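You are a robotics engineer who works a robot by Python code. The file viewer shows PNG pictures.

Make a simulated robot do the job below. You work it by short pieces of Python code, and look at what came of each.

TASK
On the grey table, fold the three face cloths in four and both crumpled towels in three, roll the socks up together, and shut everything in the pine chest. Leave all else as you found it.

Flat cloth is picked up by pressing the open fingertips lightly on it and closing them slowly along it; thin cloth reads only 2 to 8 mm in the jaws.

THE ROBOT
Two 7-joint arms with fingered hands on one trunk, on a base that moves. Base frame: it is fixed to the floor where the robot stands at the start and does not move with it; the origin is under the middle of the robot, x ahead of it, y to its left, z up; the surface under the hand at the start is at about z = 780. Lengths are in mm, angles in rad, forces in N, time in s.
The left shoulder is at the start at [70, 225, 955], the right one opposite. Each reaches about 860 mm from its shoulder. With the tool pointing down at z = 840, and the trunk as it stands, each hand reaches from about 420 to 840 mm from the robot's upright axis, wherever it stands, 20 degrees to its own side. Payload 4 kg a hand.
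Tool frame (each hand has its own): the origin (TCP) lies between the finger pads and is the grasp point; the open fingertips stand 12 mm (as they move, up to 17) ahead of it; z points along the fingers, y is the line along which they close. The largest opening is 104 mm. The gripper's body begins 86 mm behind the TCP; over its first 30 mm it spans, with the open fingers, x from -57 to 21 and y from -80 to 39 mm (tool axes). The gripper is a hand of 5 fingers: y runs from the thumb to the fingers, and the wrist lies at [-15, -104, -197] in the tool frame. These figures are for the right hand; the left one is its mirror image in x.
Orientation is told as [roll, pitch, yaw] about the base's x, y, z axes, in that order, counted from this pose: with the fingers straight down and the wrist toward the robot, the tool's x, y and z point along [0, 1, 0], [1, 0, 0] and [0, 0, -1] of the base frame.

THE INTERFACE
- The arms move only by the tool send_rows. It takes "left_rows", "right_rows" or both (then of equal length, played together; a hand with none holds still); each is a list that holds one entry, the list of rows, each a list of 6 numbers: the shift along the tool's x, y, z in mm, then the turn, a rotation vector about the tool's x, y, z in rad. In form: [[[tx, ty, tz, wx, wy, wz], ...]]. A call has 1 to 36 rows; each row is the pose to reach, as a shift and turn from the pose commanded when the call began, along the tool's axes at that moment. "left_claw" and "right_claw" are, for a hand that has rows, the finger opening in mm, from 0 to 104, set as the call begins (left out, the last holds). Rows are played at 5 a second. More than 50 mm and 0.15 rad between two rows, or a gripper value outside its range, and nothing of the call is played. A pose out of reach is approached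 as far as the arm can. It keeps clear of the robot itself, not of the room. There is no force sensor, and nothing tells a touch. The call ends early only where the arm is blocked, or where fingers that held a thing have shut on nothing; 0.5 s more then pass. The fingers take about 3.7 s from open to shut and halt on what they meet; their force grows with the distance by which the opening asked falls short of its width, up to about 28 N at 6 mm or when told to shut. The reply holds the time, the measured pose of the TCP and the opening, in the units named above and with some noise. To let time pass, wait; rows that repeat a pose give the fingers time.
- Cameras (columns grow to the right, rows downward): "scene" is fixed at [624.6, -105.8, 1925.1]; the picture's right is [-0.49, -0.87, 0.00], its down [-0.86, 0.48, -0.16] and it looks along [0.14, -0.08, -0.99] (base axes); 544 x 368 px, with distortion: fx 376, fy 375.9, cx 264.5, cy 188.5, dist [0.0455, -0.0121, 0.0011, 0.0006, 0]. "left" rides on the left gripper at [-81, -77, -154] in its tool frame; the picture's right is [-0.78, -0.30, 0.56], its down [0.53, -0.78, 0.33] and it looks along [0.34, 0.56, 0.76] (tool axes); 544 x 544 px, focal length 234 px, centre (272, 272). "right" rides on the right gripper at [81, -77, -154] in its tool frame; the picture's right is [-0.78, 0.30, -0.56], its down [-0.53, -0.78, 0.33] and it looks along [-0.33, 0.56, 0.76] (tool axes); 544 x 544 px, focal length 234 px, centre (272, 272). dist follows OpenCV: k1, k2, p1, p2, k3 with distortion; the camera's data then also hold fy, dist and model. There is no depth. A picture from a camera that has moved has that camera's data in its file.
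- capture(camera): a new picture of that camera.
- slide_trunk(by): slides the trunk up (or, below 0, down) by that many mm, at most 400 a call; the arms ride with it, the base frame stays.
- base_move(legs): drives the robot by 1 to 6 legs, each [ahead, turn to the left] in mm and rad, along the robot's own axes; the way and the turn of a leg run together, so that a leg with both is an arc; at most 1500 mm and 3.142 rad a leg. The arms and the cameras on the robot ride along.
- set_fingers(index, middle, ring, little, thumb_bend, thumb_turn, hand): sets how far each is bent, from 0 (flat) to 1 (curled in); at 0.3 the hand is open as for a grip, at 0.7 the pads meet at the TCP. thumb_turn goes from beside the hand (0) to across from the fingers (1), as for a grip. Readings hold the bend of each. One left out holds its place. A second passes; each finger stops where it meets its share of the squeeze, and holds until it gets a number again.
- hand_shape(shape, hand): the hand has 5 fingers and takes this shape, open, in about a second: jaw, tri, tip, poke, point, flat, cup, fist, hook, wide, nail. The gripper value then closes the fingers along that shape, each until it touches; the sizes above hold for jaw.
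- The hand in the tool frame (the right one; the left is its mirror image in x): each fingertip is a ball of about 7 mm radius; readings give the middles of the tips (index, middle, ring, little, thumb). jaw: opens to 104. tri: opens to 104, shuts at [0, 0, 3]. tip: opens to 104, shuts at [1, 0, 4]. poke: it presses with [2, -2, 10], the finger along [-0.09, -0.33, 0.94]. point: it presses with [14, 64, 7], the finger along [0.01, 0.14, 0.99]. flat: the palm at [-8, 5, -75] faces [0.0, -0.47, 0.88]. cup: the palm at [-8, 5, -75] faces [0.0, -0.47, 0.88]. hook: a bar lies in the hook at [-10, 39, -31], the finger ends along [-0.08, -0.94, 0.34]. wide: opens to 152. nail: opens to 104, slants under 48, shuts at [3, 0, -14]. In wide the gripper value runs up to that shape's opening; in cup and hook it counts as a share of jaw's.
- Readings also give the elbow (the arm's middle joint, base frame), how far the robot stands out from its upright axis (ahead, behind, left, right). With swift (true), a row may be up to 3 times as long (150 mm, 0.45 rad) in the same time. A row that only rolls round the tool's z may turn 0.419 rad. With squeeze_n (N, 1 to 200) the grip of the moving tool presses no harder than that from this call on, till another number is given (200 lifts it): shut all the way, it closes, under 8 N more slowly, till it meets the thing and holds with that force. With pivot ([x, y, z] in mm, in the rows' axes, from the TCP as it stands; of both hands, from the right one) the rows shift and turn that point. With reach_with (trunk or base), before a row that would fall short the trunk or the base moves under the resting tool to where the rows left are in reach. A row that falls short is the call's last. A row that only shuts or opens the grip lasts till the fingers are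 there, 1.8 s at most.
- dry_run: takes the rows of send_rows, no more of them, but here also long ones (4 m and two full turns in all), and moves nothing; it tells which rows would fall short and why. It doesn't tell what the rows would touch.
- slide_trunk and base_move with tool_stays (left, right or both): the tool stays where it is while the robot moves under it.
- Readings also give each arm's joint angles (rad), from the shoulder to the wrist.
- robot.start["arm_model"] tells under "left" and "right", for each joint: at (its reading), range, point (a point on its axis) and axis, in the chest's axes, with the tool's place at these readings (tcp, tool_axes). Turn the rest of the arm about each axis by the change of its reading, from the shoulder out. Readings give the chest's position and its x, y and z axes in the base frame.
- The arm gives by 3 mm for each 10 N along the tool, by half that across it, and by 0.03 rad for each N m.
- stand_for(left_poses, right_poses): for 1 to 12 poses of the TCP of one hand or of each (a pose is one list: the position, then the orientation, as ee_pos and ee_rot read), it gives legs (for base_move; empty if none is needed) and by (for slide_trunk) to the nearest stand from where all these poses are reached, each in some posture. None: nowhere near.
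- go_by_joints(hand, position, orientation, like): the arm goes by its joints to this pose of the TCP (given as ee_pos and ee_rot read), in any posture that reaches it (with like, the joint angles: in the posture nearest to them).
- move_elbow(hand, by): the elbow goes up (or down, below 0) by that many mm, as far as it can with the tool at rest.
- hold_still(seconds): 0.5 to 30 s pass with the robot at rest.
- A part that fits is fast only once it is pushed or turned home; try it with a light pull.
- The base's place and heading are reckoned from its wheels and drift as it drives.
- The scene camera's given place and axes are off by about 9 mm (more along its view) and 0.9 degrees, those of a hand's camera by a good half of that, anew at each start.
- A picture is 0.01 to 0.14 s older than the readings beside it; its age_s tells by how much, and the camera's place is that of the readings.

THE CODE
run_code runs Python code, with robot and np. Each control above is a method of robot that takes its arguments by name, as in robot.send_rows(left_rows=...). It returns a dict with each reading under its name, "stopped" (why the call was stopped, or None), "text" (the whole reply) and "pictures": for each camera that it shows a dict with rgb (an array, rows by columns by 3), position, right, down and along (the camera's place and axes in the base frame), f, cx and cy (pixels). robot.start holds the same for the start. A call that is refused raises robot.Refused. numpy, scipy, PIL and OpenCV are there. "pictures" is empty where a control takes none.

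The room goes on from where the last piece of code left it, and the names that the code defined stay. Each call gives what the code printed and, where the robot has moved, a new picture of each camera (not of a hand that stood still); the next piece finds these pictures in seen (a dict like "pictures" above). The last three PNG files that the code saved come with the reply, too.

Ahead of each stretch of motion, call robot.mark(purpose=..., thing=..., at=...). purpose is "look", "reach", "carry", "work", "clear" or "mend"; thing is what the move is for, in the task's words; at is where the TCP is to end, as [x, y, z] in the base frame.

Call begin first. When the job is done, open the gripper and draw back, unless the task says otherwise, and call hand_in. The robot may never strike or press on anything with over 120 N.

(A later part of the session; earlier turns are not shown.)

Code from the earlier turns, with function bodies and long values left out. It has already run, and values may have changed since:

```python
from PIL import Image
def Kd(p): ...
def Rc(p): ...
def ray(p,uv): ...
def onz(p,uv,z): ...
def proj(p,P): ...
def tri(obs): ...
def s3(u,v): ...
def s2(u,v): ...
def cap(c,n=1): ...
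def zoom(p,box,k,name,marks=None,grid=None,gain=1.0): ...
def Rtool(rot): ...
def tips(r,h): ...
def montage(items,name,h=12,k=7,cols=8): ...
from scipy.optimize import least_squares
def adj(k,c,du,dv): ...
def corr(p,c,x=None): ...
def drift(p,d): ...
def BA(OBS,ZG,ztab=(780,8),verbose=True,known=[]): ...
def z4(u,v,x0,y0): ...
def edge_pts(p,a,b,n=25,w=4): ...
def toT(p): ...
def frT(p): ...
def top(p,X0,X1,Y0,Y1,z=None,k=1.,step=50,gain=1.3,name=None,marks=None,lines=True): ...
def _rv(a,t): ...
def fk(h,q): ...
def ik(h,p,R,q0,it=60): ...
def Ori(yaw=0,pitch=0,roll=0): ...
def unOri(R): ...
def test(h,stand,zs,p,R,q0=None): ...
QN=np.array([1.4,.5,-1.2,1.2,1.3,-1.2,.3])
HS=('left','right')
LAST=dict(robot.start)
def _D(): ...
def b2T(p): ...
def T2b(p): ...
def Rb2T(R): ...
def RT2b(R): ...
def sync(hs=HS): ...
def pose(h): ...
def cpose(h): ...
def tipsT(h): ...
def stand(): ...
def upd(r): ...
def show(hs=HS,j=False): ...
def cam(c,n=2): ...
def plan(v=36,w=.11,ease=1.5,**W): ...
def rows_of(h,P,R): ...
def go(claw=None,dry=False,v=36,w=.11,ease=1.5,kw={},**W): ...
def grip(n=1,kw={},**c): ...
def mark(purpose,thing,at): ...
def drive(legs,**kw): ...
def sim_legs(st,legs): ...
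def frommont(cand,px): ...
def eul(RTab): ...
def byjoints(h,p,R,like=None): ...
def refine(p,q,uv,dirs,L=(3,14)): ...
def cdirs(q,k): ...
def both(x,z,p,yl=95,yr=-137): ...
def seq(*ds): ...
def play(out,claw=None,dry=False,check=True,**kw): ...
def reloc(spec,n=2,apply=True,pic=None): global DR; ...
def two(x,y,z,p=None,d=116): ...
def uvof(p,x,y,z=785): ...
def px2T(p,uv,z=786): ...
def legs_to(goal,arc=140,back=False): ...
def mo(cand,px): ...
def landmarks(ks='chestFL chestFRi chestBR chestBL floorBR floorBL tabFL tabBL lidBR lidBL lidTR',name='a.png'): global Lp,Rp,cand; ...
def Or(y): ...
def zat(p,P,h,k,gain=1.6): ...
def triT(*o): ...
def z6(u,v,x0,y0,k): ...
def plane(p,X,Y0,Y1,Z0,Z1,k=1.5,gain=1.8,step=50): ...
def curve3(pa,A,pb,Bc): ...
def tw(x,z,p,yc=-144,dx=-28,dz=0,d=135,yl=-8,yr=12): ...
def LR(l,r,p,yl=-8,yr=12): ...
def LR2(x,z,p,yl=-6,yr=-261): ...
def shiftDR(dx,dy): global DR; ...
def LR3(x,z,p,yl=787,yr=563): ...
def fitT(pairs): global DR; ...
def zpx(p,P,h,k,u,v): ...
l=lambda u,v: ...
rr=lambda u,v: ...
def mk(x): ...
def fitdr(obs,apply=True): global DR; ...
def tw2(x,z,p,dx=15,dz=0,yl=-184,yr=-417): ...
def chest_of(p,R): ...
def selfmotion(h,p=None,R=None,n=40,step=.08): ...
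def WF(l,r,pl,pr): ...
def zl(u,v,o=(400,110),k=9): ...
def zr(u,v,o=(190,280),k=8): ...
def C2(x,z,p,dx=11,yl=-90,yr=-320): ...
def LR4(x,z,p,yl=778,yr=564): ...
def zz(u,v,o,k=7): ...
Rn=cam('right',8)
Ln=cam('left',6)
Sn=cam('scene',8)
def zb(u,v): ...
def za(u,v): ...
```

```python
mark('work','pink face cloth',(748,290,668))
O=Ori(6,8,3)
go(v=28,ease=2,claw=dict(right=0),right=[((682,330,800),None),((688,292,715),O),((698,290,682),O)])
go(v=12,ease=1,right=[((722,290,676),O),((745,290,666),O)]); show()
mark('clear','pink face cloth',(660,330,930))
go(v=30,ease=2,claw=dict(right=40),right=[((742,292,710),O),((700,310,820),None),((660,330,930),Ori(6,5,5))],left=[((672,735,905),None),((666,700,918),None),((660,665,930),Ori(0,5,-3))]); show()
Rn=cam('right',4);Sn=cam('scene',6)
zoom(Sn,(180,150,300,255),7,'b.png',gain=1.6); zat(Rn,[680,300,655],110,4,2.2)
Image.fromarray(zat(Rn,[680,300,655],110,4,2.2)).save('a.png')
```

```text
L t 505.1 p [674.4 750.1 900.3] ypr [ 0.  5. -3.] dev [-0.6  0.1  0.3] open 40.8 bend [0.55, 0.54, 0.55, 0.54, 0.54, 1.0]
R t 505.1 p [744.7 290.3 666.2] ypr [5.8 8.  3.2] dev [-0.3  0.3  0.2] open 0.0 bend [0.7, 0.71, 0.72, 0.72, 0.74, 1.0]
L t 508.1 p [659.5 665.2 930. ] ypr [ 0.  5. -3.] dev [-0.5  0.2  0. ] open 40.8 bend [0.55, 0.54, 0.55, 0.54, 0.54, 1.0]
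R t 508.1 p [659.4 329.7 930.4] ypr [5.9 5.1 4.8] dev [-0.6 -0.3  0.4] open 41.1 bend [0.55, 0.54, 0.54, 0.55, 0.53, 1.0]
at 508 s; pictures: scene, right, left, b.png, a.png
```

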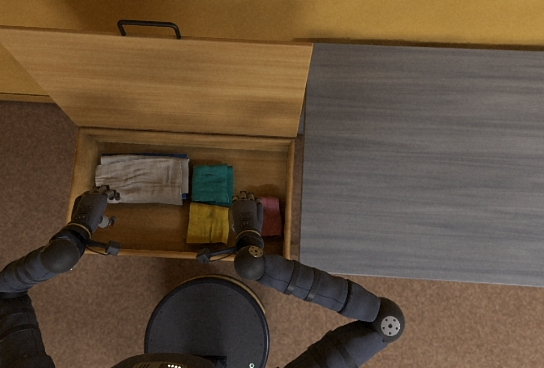

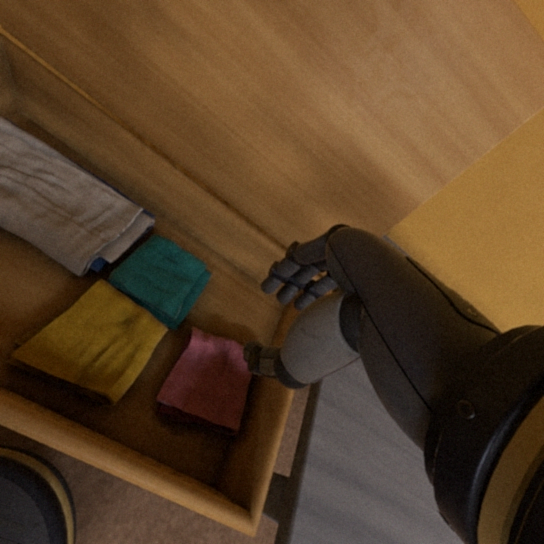

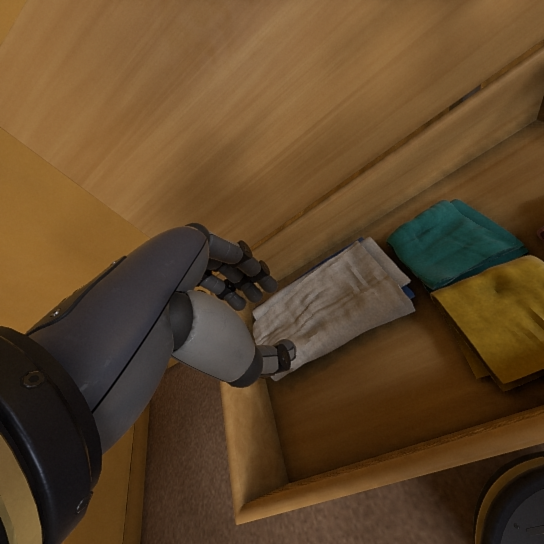

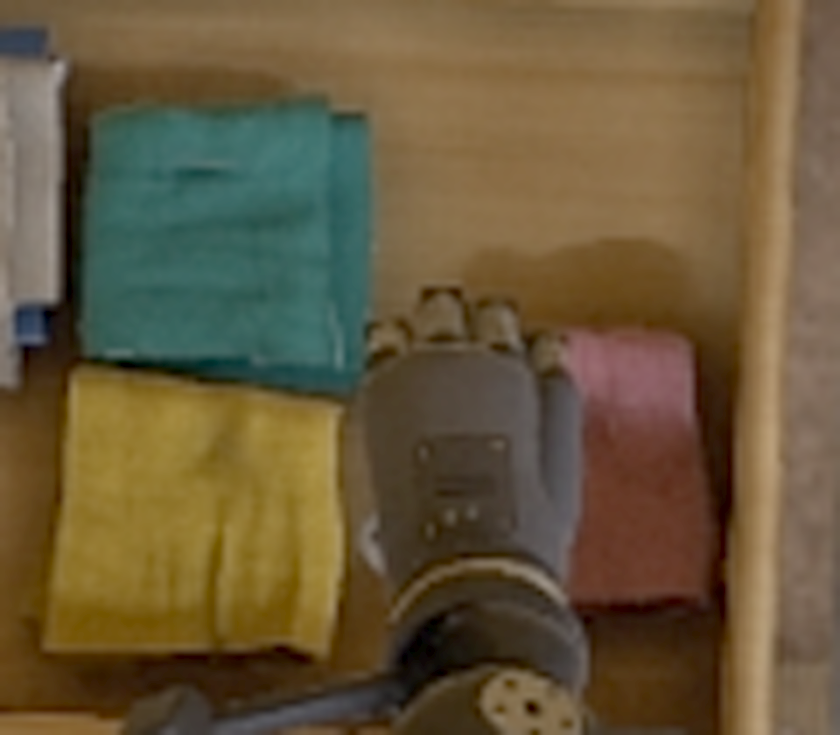

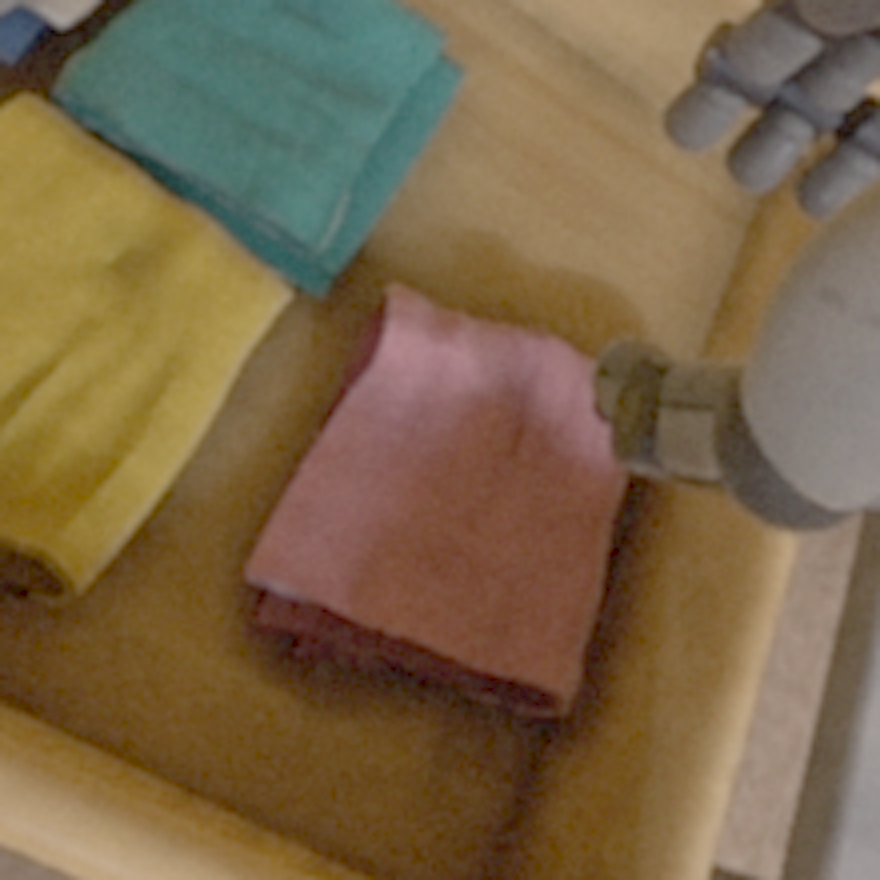

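```python
Rpink=cam('right',8)
print({k:LAST[k] for k in LAST if 'elbow' in k or 'stand' in k or 'out' in k})
lg=legs_to(np.array([265,-1020,0.]),arc=130); print(np.round(lg), sim_legs(stand(),lg[:2]))
mark('reach','socks',(765,-930,930))
drive([lg[0],(lg[1][0]-450,0)]); show()
Sn=cam('scene',8); zoom(Sn,(225,170,295,250),12,'b.png',gain=1.6,grid=10)
zoom(Rpink,(150,315,260,440),8,'a.png',gain=2.2,grid=10)
```

```text
{'left_elbow': [840.0, 552.0, 927.0], 'right_elbow': [336.0, -215.0, 1075.0], 'stands out': [560.0, 270.0, 500.0, 560.0], "left joints allow a turn about the tool's z of": [4.014, -1.745], "right joints allow a turn about the tool's z of": [1.92, -4.014], 'left hand out of reach, approached as far as the arm can': 'row 18 (row 18: joint 4 at its end (1 is at the shoulder); short by 13.0 mm and 0.07 rad)'}
[[   0.  -90.]
 [1423.    0.]
 [ 130.   89.]] [ 181.5 -937.7  -89.2]
stand [ 165.6 -466.1  -89.6]
L t 517.0 p [ 342.4 -957.3  930.3] ypr [-90.2   5.   -3. ] dev [0. 0. 0.] open 40.8 bend [0.55, 0.54, 0.55, 0.54, 0.54, 1.0]
R t 517.0 p [   7.1 -956.2  930.3] ypr [-84.3   5.1   4.8] dev [0. 0. 0.] open 41.1 bend [0.55, 0.54, 0.54, 0.55, 0.53, 1.0]
at 517 s; pictures: scene, right, left, b.png, a.png
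```

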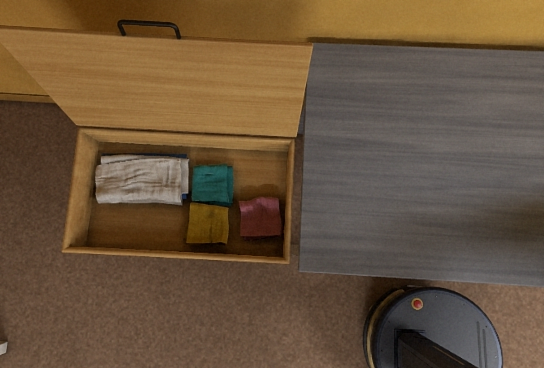

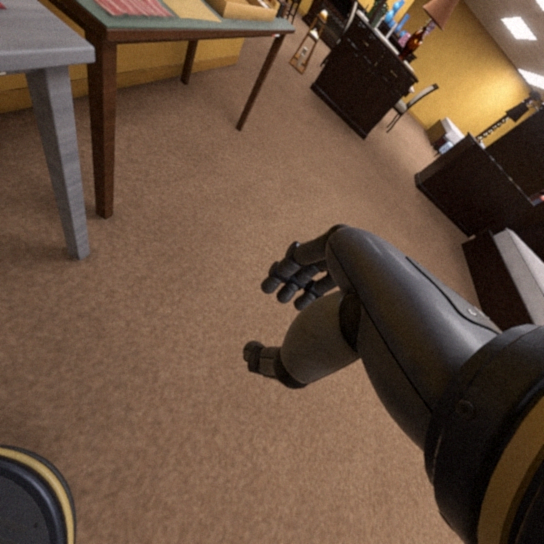

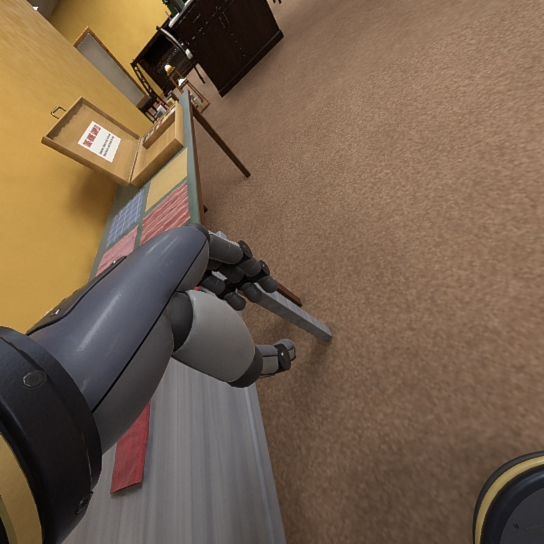

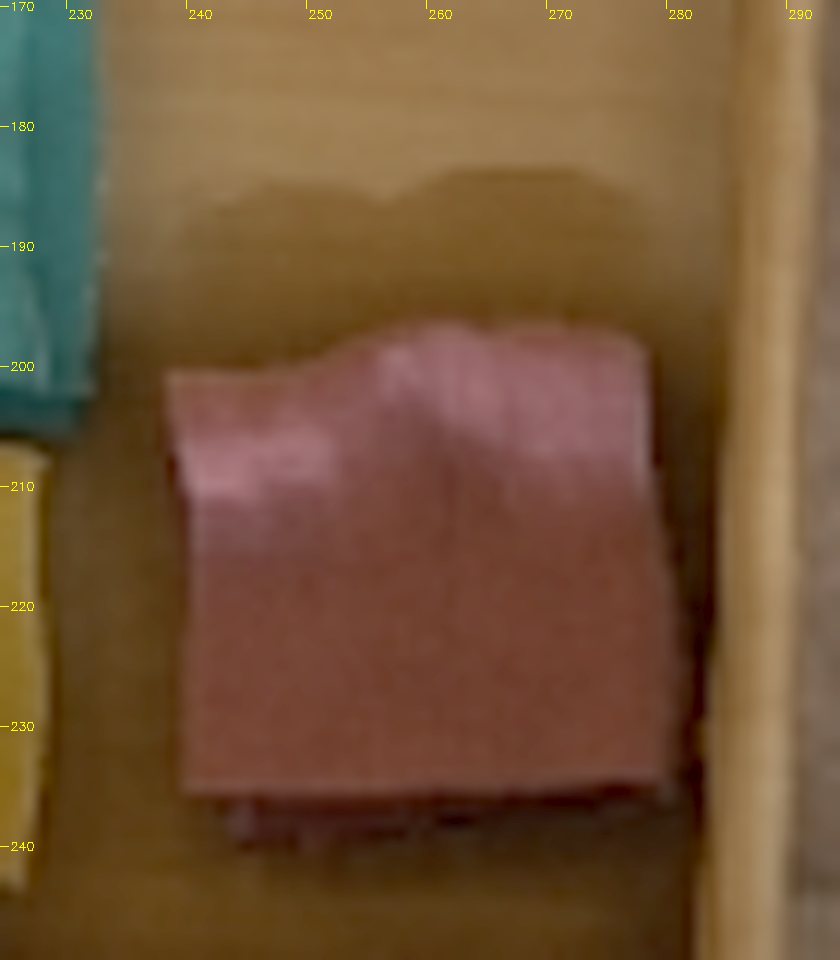

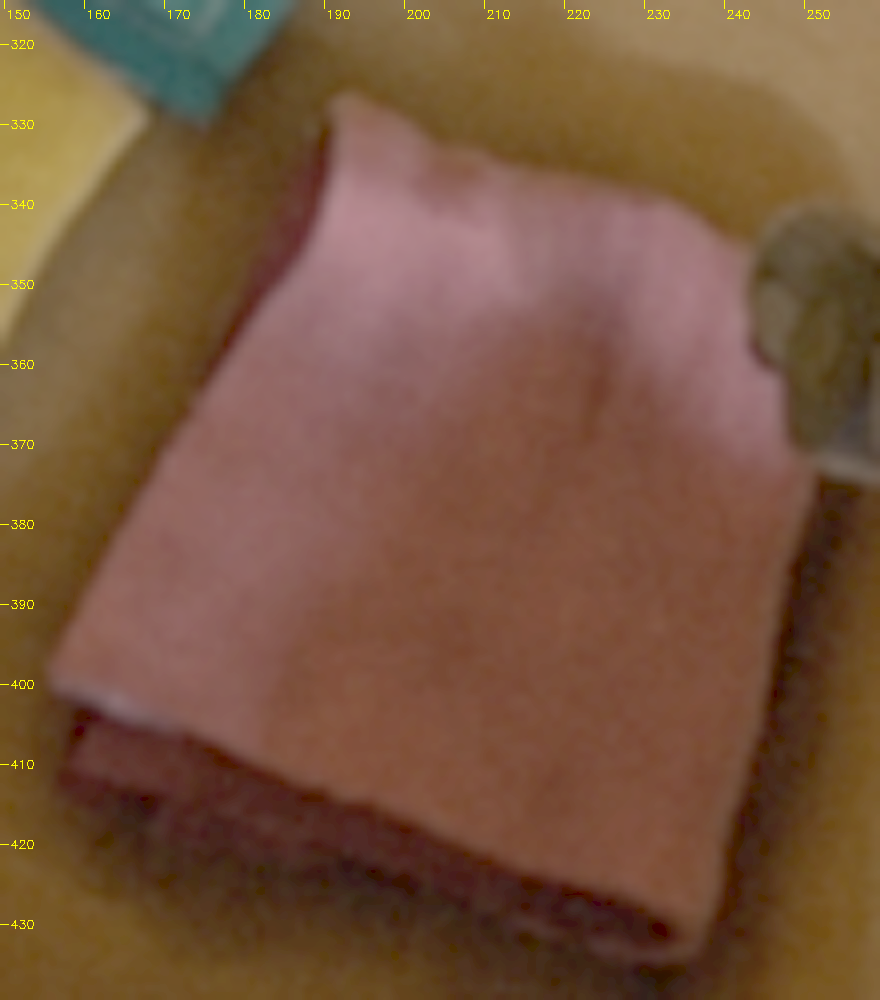

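```python
print('pink far-left',triT((Rpink,zz(340,95,(150,315),8)),(Sn,zz(168,372,(225,170),12))))
print('pink near-left',triT((Rpink,zz(50,685,(150,315),8)),(Sn,zz(182,793,(225,170),12))))
print('pink near-right',triT((Rpink,zz(705,945,(150,315),8)),(Sn,zz(668,780,(225,170),12))))
print('pink ridge-left',triT((Rpink,zz(325,215,(150,315),8)),(Sn,zz(180,470,(225,170),12))))
st=stand()
def mk(x): return [(x[0],0),(x[1],0-st[2])]
s=least_squares(lambda x: sim_legs(st,mk(x))[:2]-[265,-1020],[450,130]); lg=mk(s.x); print(np.round(lg))
drive(lg); show(j=True)
Ln=cam('left',4);Rn=cam('right',4)
top(Ln,480,1120,-1400,-820,z=785,k=1.3,step=50,gain=1.4,name='a.png'); top(Rn,480,1120,-1400,-820,z=785,k=1.3,step=50,gain=1.4,name='b.png')
```

```text
pink far-left (array([728.2, 357.8, 650.7]), [0.5, 0.3])
pink near-left (array([606.3, 344.1, 670.9]), [2.7, 1.0])
pink near-right (array([617.3, 210.7, 679.2]), [2.2, 0.9])
pink ridge-left (array([697. , 349.4, 675.8]), [1.5, 0.7])
[[458.   0.]
 [151.  90.]]
stand [  262.1 -1019.5    -0.5]
L t 523.7 p [ 760.7 -848.1  930.3] ypr [-0.9  5.  -3. ] dev [0. 0. 0.] open 40.8 bend [0.55, 0.54, 0.55, 0.54, 0.54, 1.0] q [0.852, 0.688, -0.599, 2.267, 0.693, -1.833, 0.922]
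R t 523.7 p [  755.1 -1183.9   930.6] ypr [5.  5.1 4.8] dev [0. 0. 0.] open 41.1 bend [0.55, 0.54, 0.54, 0.55, 0.53, 1.0] q [1.485, 0.998, -1.367, 2.267, 0.969, -1.346, 1.229]
at 524 s; pictures: scene, right, left, a.png, b.png
```

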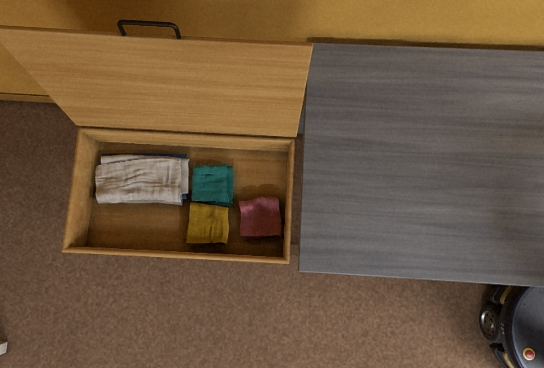

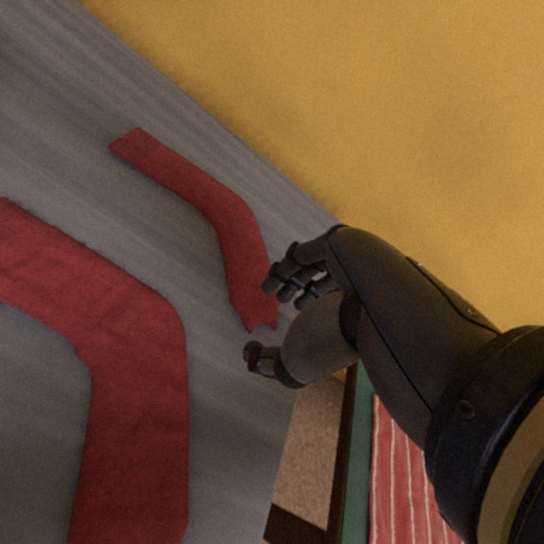

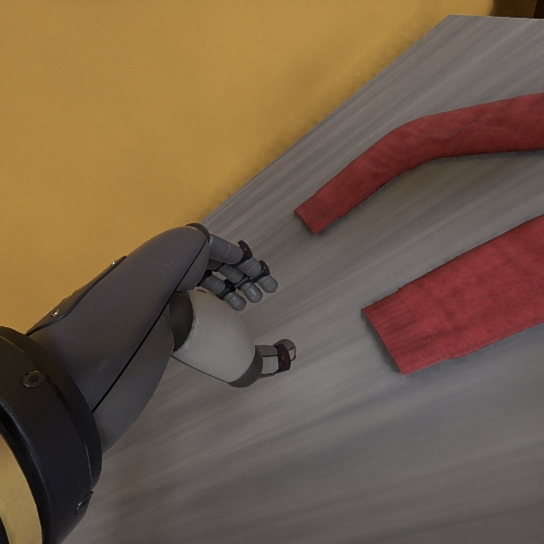

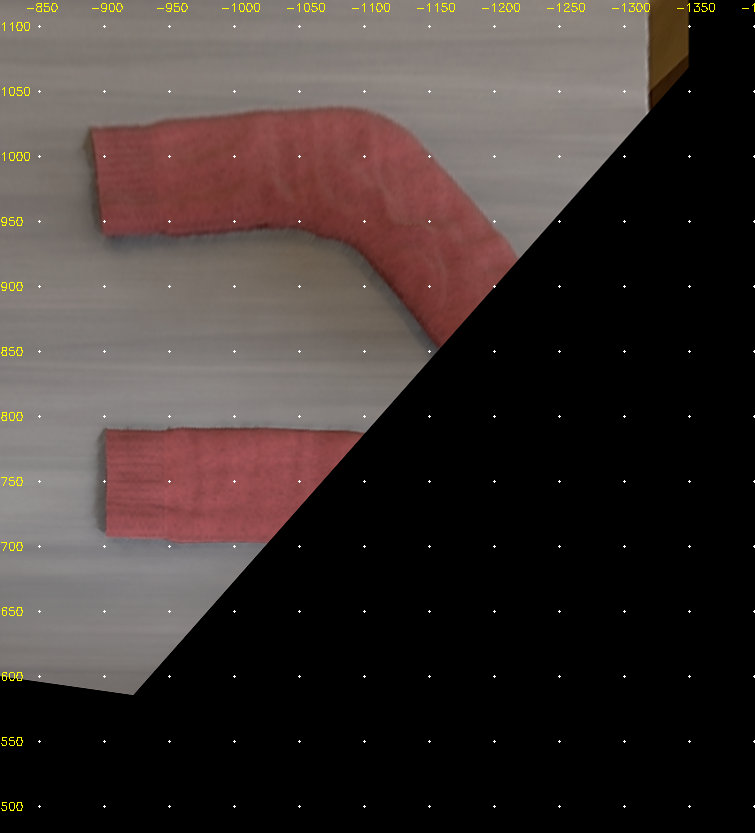

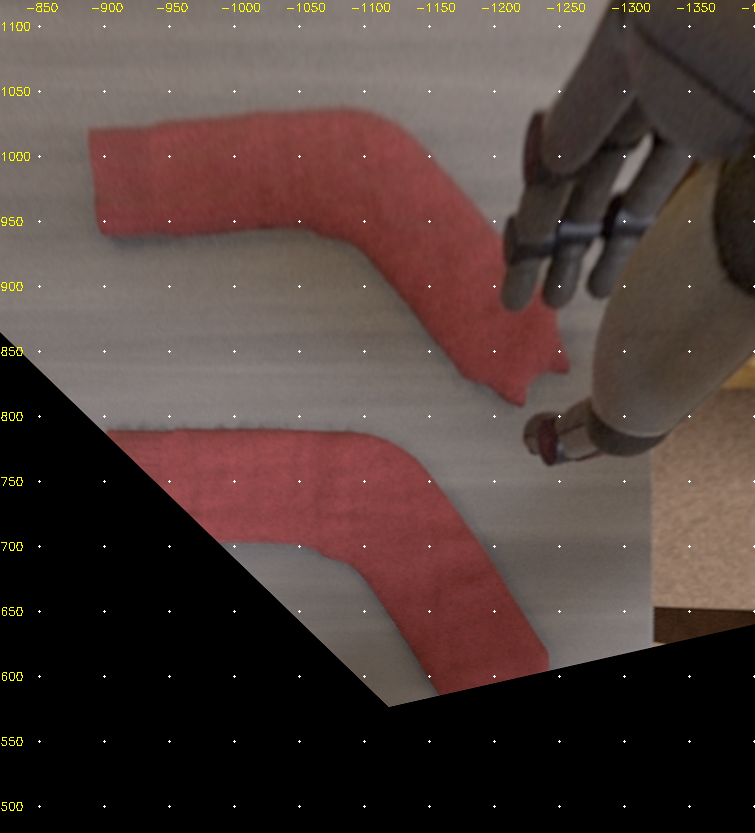

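```python
Ln=cam('left',10);Rn=cam('right',10)
zoom(Ln,(345,260,485,390),7,'a.png',gain=1.8)
zoom(Rn,(200,250,300,350),7,'b.png',gain=2)
print(triT((Ln,(295,209)),(Rn,(139,127))),triT((Ln,(317,234)),(Rn,(109,147))))
m=robot.start['arm_model']['right']; print(m.keys() if isinstance(m,dict) else m)
q=np.array(LAST['right_joint angles']); pp,RR,A,Pp=fk('right',q)
print('axes in tool',(A@RR).round(2)); print('pts in tool',((Pp-pp)@RR).round())
print(QN)
```

```text
(array([1015.9, -892.2,  789.1]), [0.1, 0.2]) (array([ 936.8, -902.2,  787.5]), [0.9, 0.9])
dict_keys(['at', 'range', 'point', 'axis', 'slides', 'tcp', 'tool_axes', 'ax', 'pt', 'rg', 'R0'])
axes in tool [[-1.  -0.1 -0.1]
 [-0.1 -0.2  1. ]
 [-0.9  0.5  0. ]
 [-0.  -0.  -1. ]
 [ 0.9  0.4 -0. ]
 [-0.3  0.8 -0.6]
 [-0.   0.6  0.8]]
pts in tool [[  63. -406. -188.]
 [  -6. -412. -195.]
 [ -95. -367. -194.]
 [-292. -245. -191.]
 [-209. -188. -193.]
 [ -15. -104. -197.]
 [ -15.  -71. -153.]]
[ 1.4  0.5 -1.2  1.2  1.3 -1.2  0.3]
at 524 s; pictures: a.png, b.png
```

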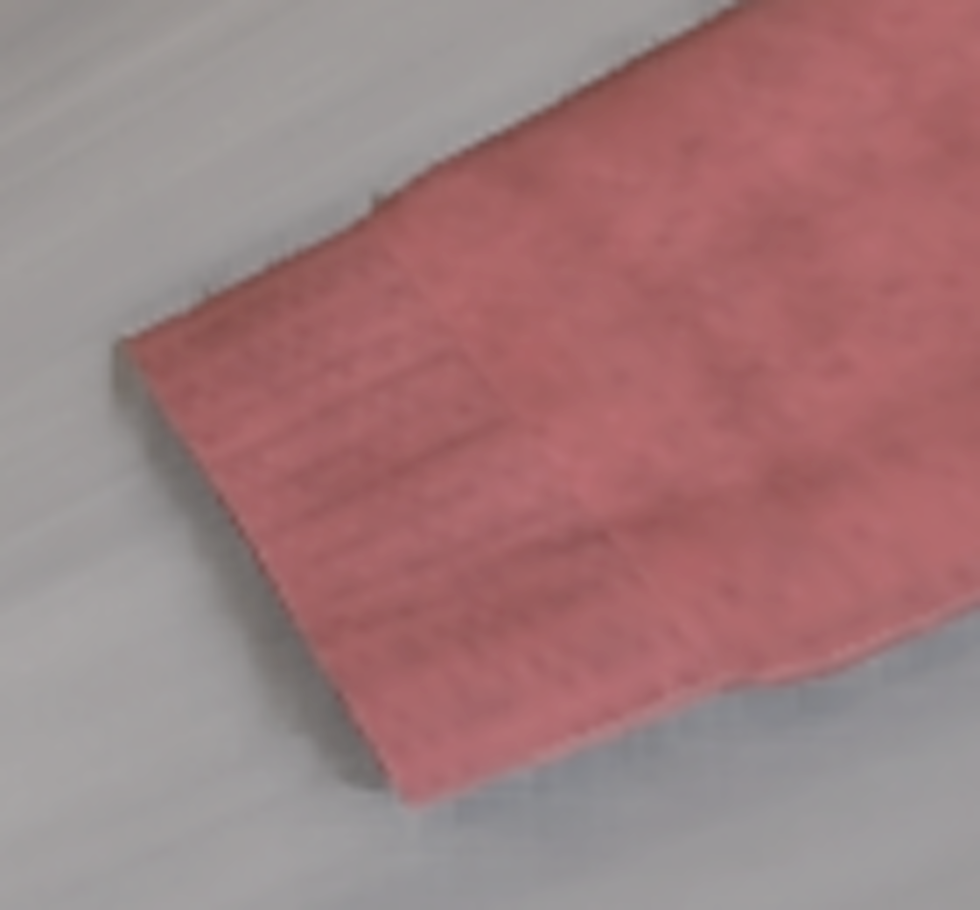

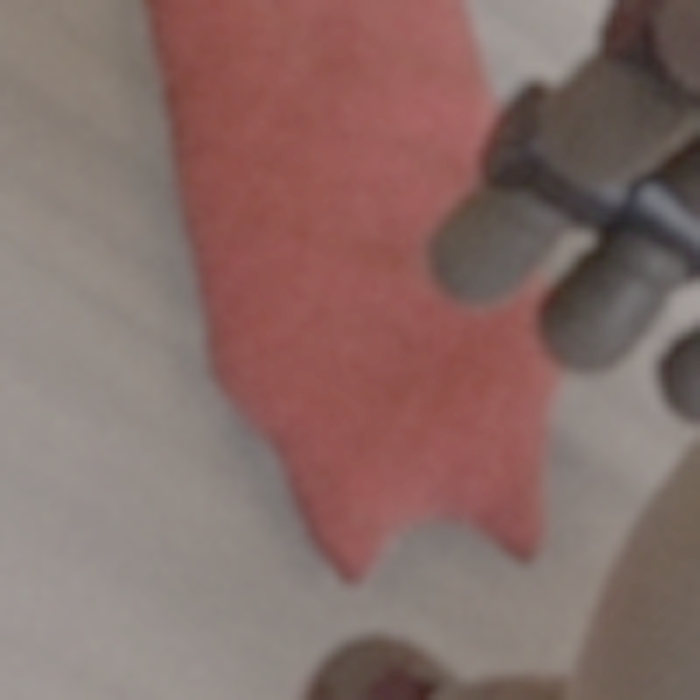

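```python
OL=Ori(-8,1.2,-4); OR_=Ori(-35,1.2,4); pl=np.array([979,-938,793.]); pr=np.array([872,-1196,793.])
zs=LAST['chest position'][2]
for st,h,p,R in ((stand(),'left',pl,OL),(stand(),'right',pr,OR_),((120,-1020,0),'right',(605,-1195,800),Ori(-40,5,4)),((120,-1020,0),'left',(745,-940,800),Ori(-13,5,-4))):
    q,e,mg,_=test(h,st,zs,p,R,QN); print(h,q.round(2),round(e),round(mg,2))
mark('reach','socks',pl)
go(v=30,ease=2.5,claw=dict(left=50,right=48),left=[(pl+[-25,10,60],OL),(pl+[0,0,25],OL),(pl,OL)],right=[(pr+[-15,0,60],OR_),(pr+[0,0,25],OR_),(pr,OR_)]); show()
for h in HS: print(tipsT(h)[[0,1,2,4]].round())
Rr=cam('right',3); Ll=cam('left',3)
Image.fromarray(np.hstack([zoom(Ll,(180,220,400,440),3,None,gain=1.7),zoom(Rr,(144,220,364,440),3,None,gain=1.7)])).save('a.png')
```

```text
left [ 1.2  0.3 -1.2  1.1  0.8 -1.   0.7] 0 0.76
right [ 1.3  0.6 -1.5  1.7  0.7 -1.5  1.7] 0 0.47
right [ 1.4  0.7 -1.7  2.2  0.7 -1.8  2.2] 0 0.2
left [ 1.1  0.6 -1.3  1.6  0.7 -1.1  0.9] 0 0.86
L t 526.9 p [ 979.1 -938.4  793.4] ypr [-8.   1.3 -4.1] dev [ 0.1 -0.4  0.4] open 49.6 bend [0.51, 0.51, 0.51, 0.51, 0.5, 1.0]
R t 526.9 p [  872.  -1195.3   793.6] ypr [-35.1   1.2   4.1] dev [-0.   0.7  0.6] open 47.6 bend [0.52, 0.52, 0.52, 0.52, 0.51, 1.0]
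[[1010. -950.  790.]
 [1013. -932.  789.]
 [1014. -916.  793.]
 [ 946. -934.  789.]]
[[  901. -1208.   791.]
 [  891. -1221.   789.]
 [  883. -1236.   792.]
 [  846. -1178.   790.]]
at 527 s; pictures: scene, right, left, a.png
```

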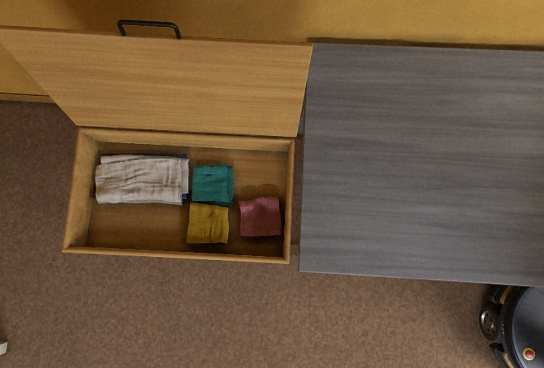

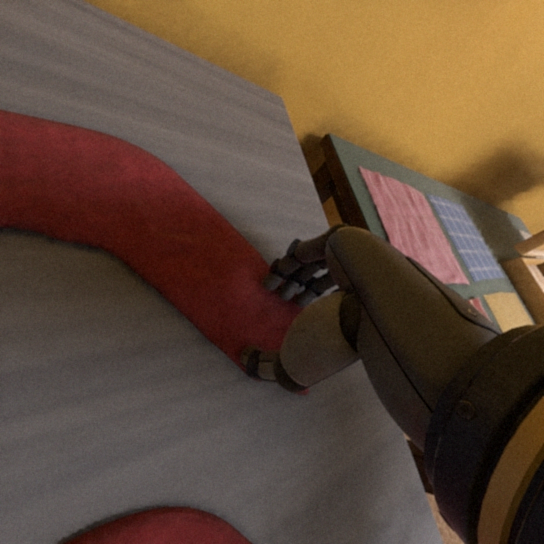

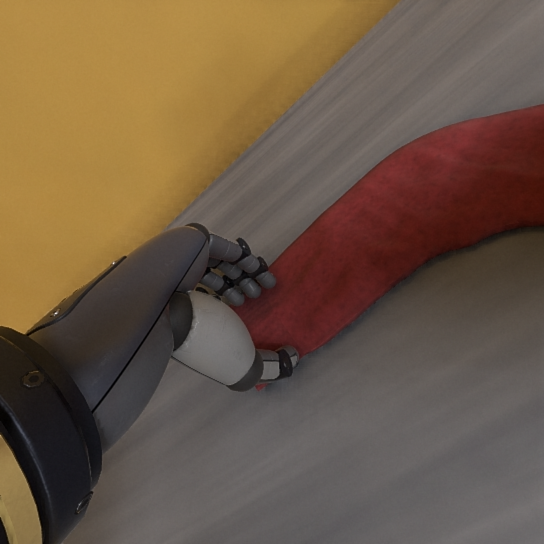

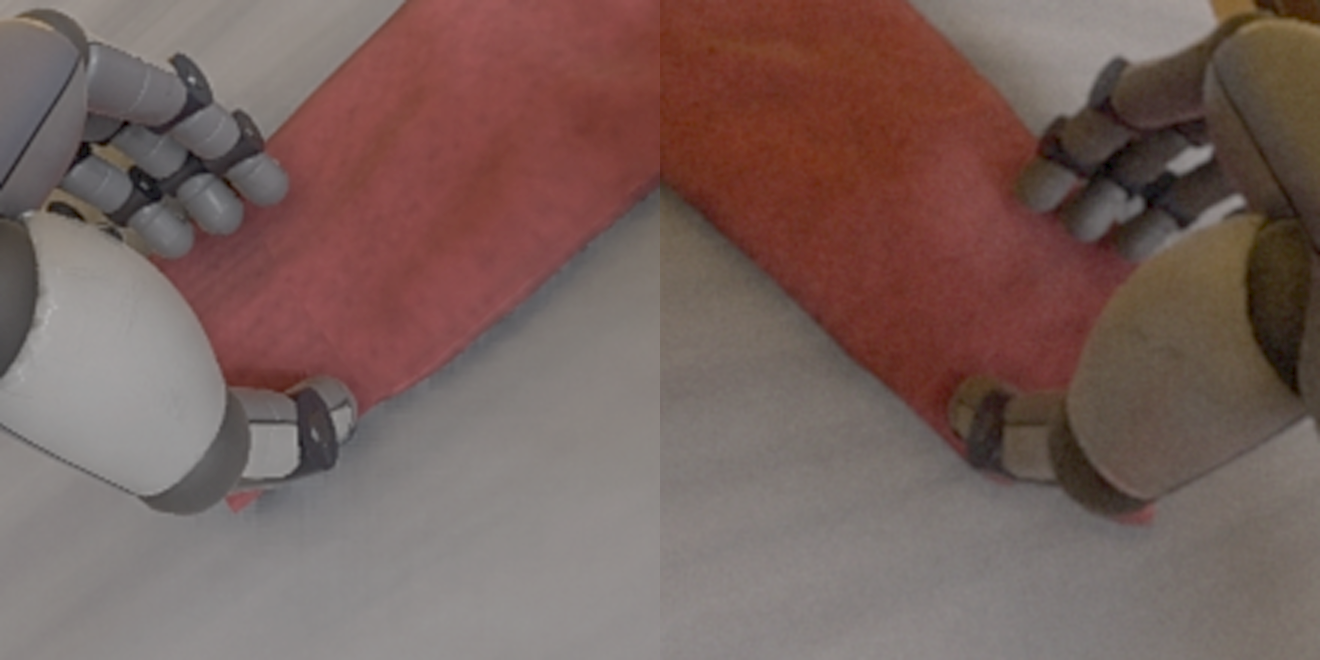

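```python
go(ease=.3,left=[(pl-[0,0,1.5],None)],right=[(pr-[0,0,1.5],None)]); show()
mark('carry','socks',pl+[-20,0,60])
grip(n=3,left=0,right=0); show()
go(v=22,ease=2,left=[(pl+[0,-2,35],None),(pl+[-15,-3,75],None)],right=[(pr+[0,2,35],None),(pr+[-20,3,75],None)]); show()
```

```text
L t 528.3 p [ 978.9 -938.3  793.4] ypr [-8.   1.2 -4. ] dev [-0.1 -0.3  1.9] open 50.0 bend [0.51, 0.51, 0.51, 0.51, 0.51, 1.0]
R t 528.3 p [  871.8 -1195.5   793.3] ypr [-35.1   1.3   4.2] dev [-0.2  0.5  1.8] open 47.6 bend [0.52, 0.52, 0.52, 0.52, 0.51, 1.0]
L t 531.9 p [ 978.1 -938.3  794. ] ypr [-8.   1.3 -4.1] dev [-0.9 -0.3  2.5] open 0.0 bend [0.7, 0.71, 0.72, 0.72, 0.68, 1.0]
R t 531.9 p [  871.4 -1195.9   793.2] ypr [-35.1   1.2   4.2] dev [-0.6  0.1  1.7] open 0.0 bend [0.7, 0.72, 0.72, 0.72, 0.7, 1.0]
L t 533.6 p [ 964.  -940.6  868.1] ypr [-8.   1.2 -4. ] dev [0.  0.4 0.1] open 0.0 bend [0.7, 0.71, 0.72, 0.72, 0.68, 1.0]
R t 533.6 p [  852.1 -1193.1   868.1] ypr [-35.1   1.2   4.1] dev [ 0.1 -0.1  0.1] open 0.0 bend [0.7, 0.71, 0.71, 0.71, 0.7, 1.0]
at 534 s; pictures: scene, right, left
```

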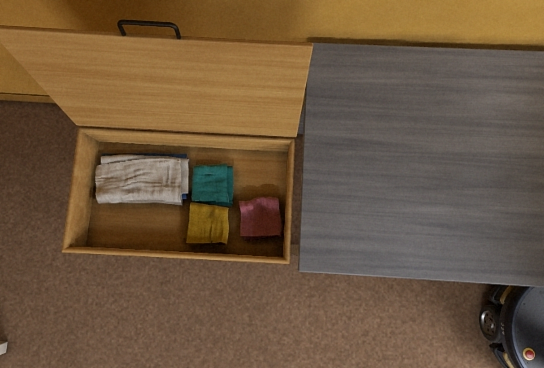

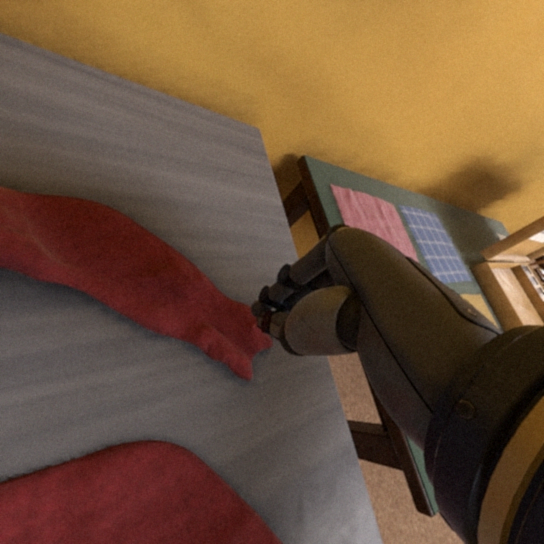

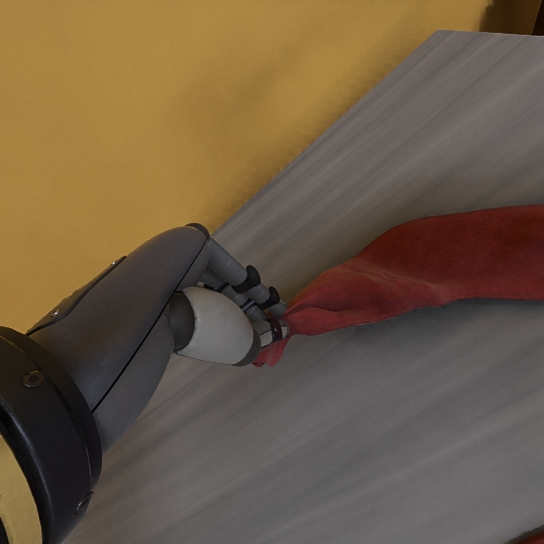

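```python
Rr=cam('right',6); Ll=cam('left',6)
top(Rr,680,1080,-1320,-880,z=785,k=2,step=50,gain=1.6,name='b.png')
top(Ll,680,1080,-1320,-880,z=785,k=2,step=50,gain=1.6,name='c.png')
Image.fromarray(np.hstack([zoom(Ll,(230,220,430,400),4,None,gain=1.9),zoom(Rr,(120,230,300,410),4,None,gain=2.1)])).save('a.png')
```

```text
at 534 s; pictures: b.png, c.png, a.png
```

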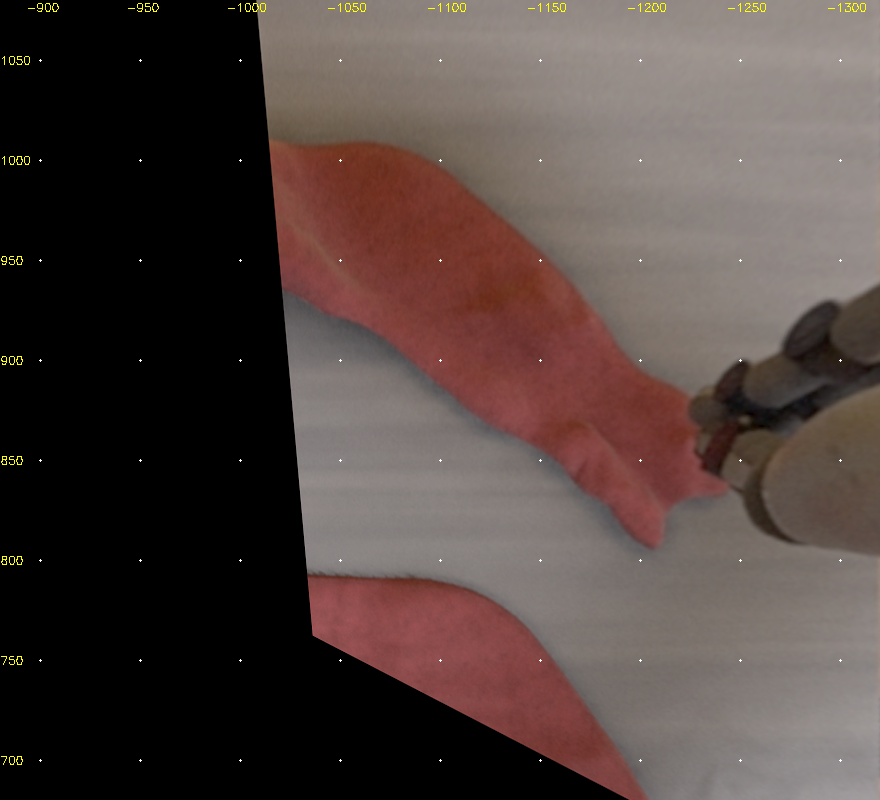

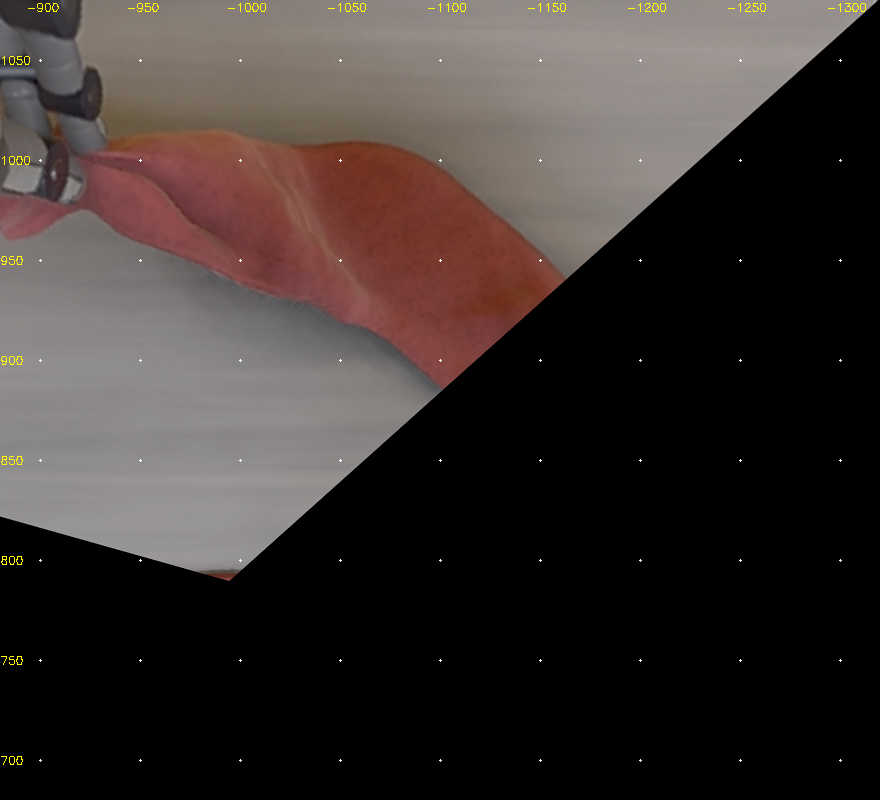

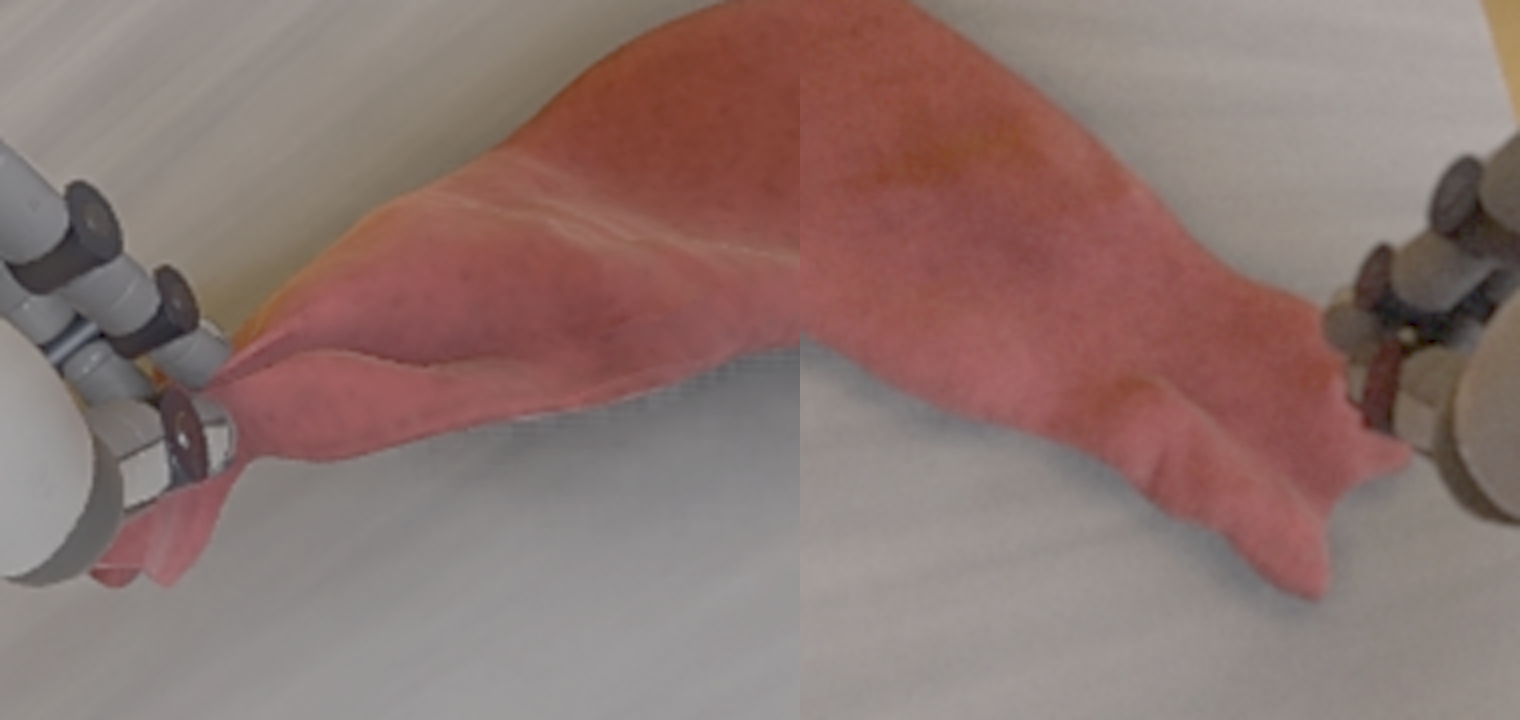

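```python
OR_=Ori(36,1.2,4); pr=np.array([868,-1178,791.])
mark('mend','socks',pr)
go(v=20,w=.14,ease=2,claw=dict(right=58),right=[(pr+[0,0,28],OR_),(pr,OR_)]); show(['right'])
print(tipsT('right')[[0,1,2,4]].round())
Rr=cam('right',3); a=zoom(Rr,(144,220,364,440),3,None,gain=2)
grip(n=3,right=0); show(['right'])
go(v=14,ease=1,right=[(pr+[0,0,30],None)])
Rr=cam('right',3); Image.fromarray(np.hstack([a,zoom(Rr,(144,220,364,440),3,None,gain=2)])).save('a.png')
```

```text
R t 536.9 p [  868.3 -1177.3   794. ] ypr [36.   1.3  3.8] dev [0.3 0.7 3. ] open 59.8 bend [0.48, 0.48, 0.48, 0.48, 0.46, 1.0]
[[  893. -1151.   792.]
 [  904. -1165.   790.]
 [  914. -1178.   793.]
 [  837. -1198.   790.]]
R t 540.3 p [  868.2 -1176.4   794.1] ypr [36.   1.4  3.9] dev [0.2 1.6 3.1] open 0.0 bend [0.7, 0.71, 0.72, 0.72, 0.69, 1.0]
at 542 s; pictures: scene, right, a.png
```

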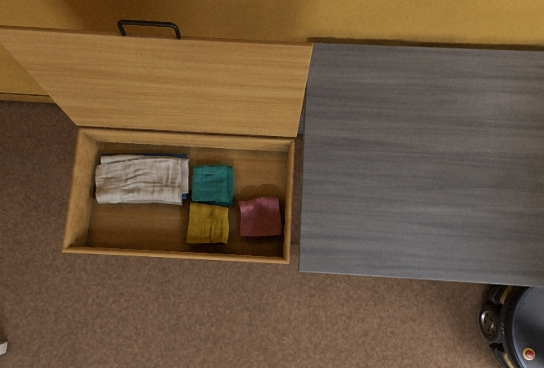

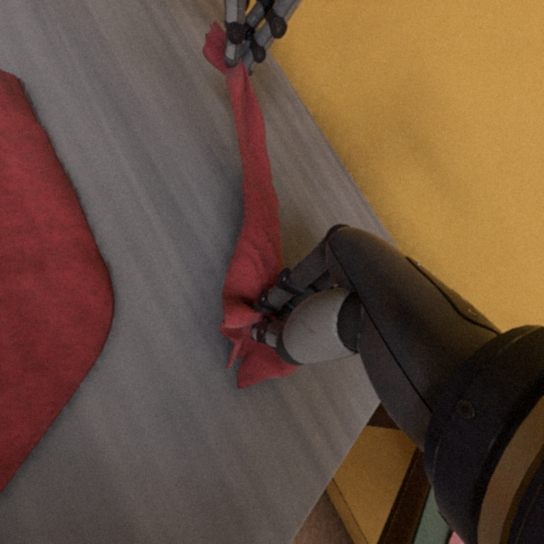

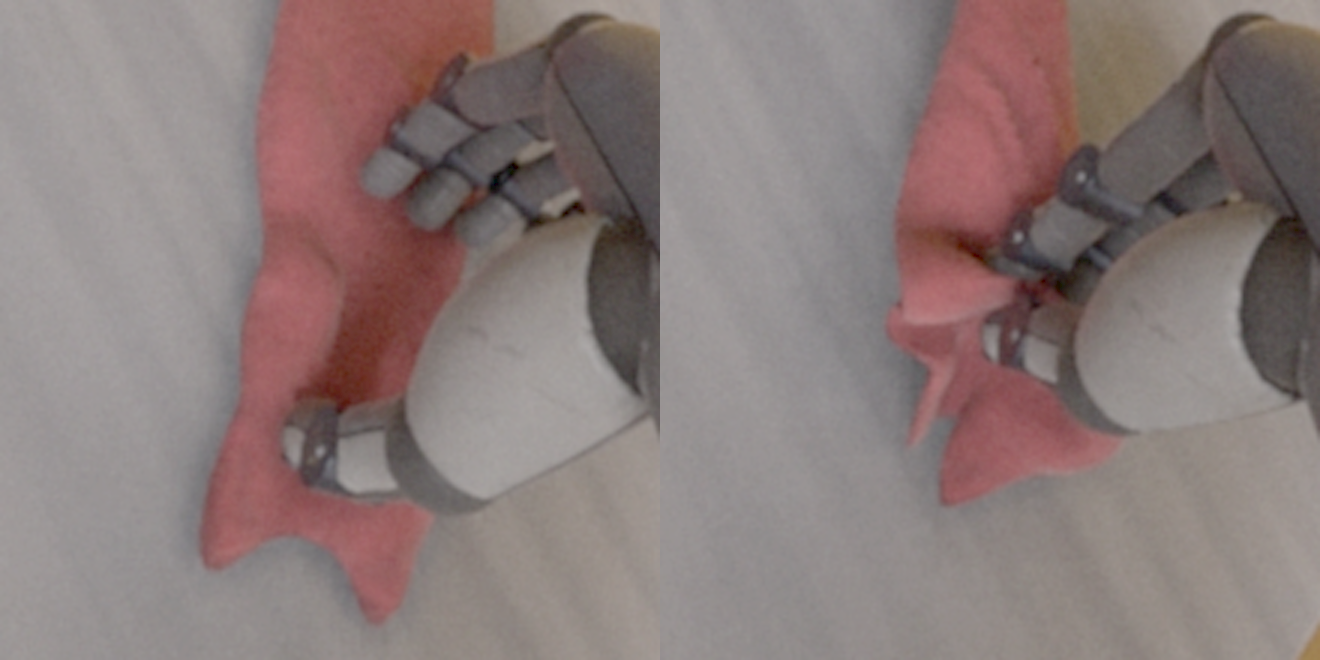

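```python
mark('carry','socks',(812,-978,925))
go(v=26,ease=2,left=[((960,-955,895),None),((952,-976,930),Ori(-12,3,-4))],right=[((850,-1195,885),None),((820,-1228,930),Ori(31,3,4))])
drive([(-140,0)]); show()
Rr=cam('right',4); Ll=cam('left',4)
top(Rr,480,920,-1340,-860,z=785,k=1.8,step=50,gain=1.6,name='b.png')
top(Ll,480,920,-1340,-860,z=785,k=1.8,step=50,gain=1.6,name='c.png')
```

```text
stand [  130.4 -1015.     -0.5]
L t 545.4 p [ 812.8 -972.7  930.2] ypr [-11.9   2.9  -4.1] dev [0. 0. 0.] open 0.0 bend [0.7, 0.71, 0.72, 0.72, 0.68, 1.0]
R t 545.4 p [  681.7 -1224.3   930.6] ypr [31.3  3.1  4.2] dev [0. 0. 0.] open 0.0 bend [0.7, 0.71, 0.72, 0.72, 0.7, 1.0]
at 546 s; pictures: scene, right, left, b.png, c.png
```

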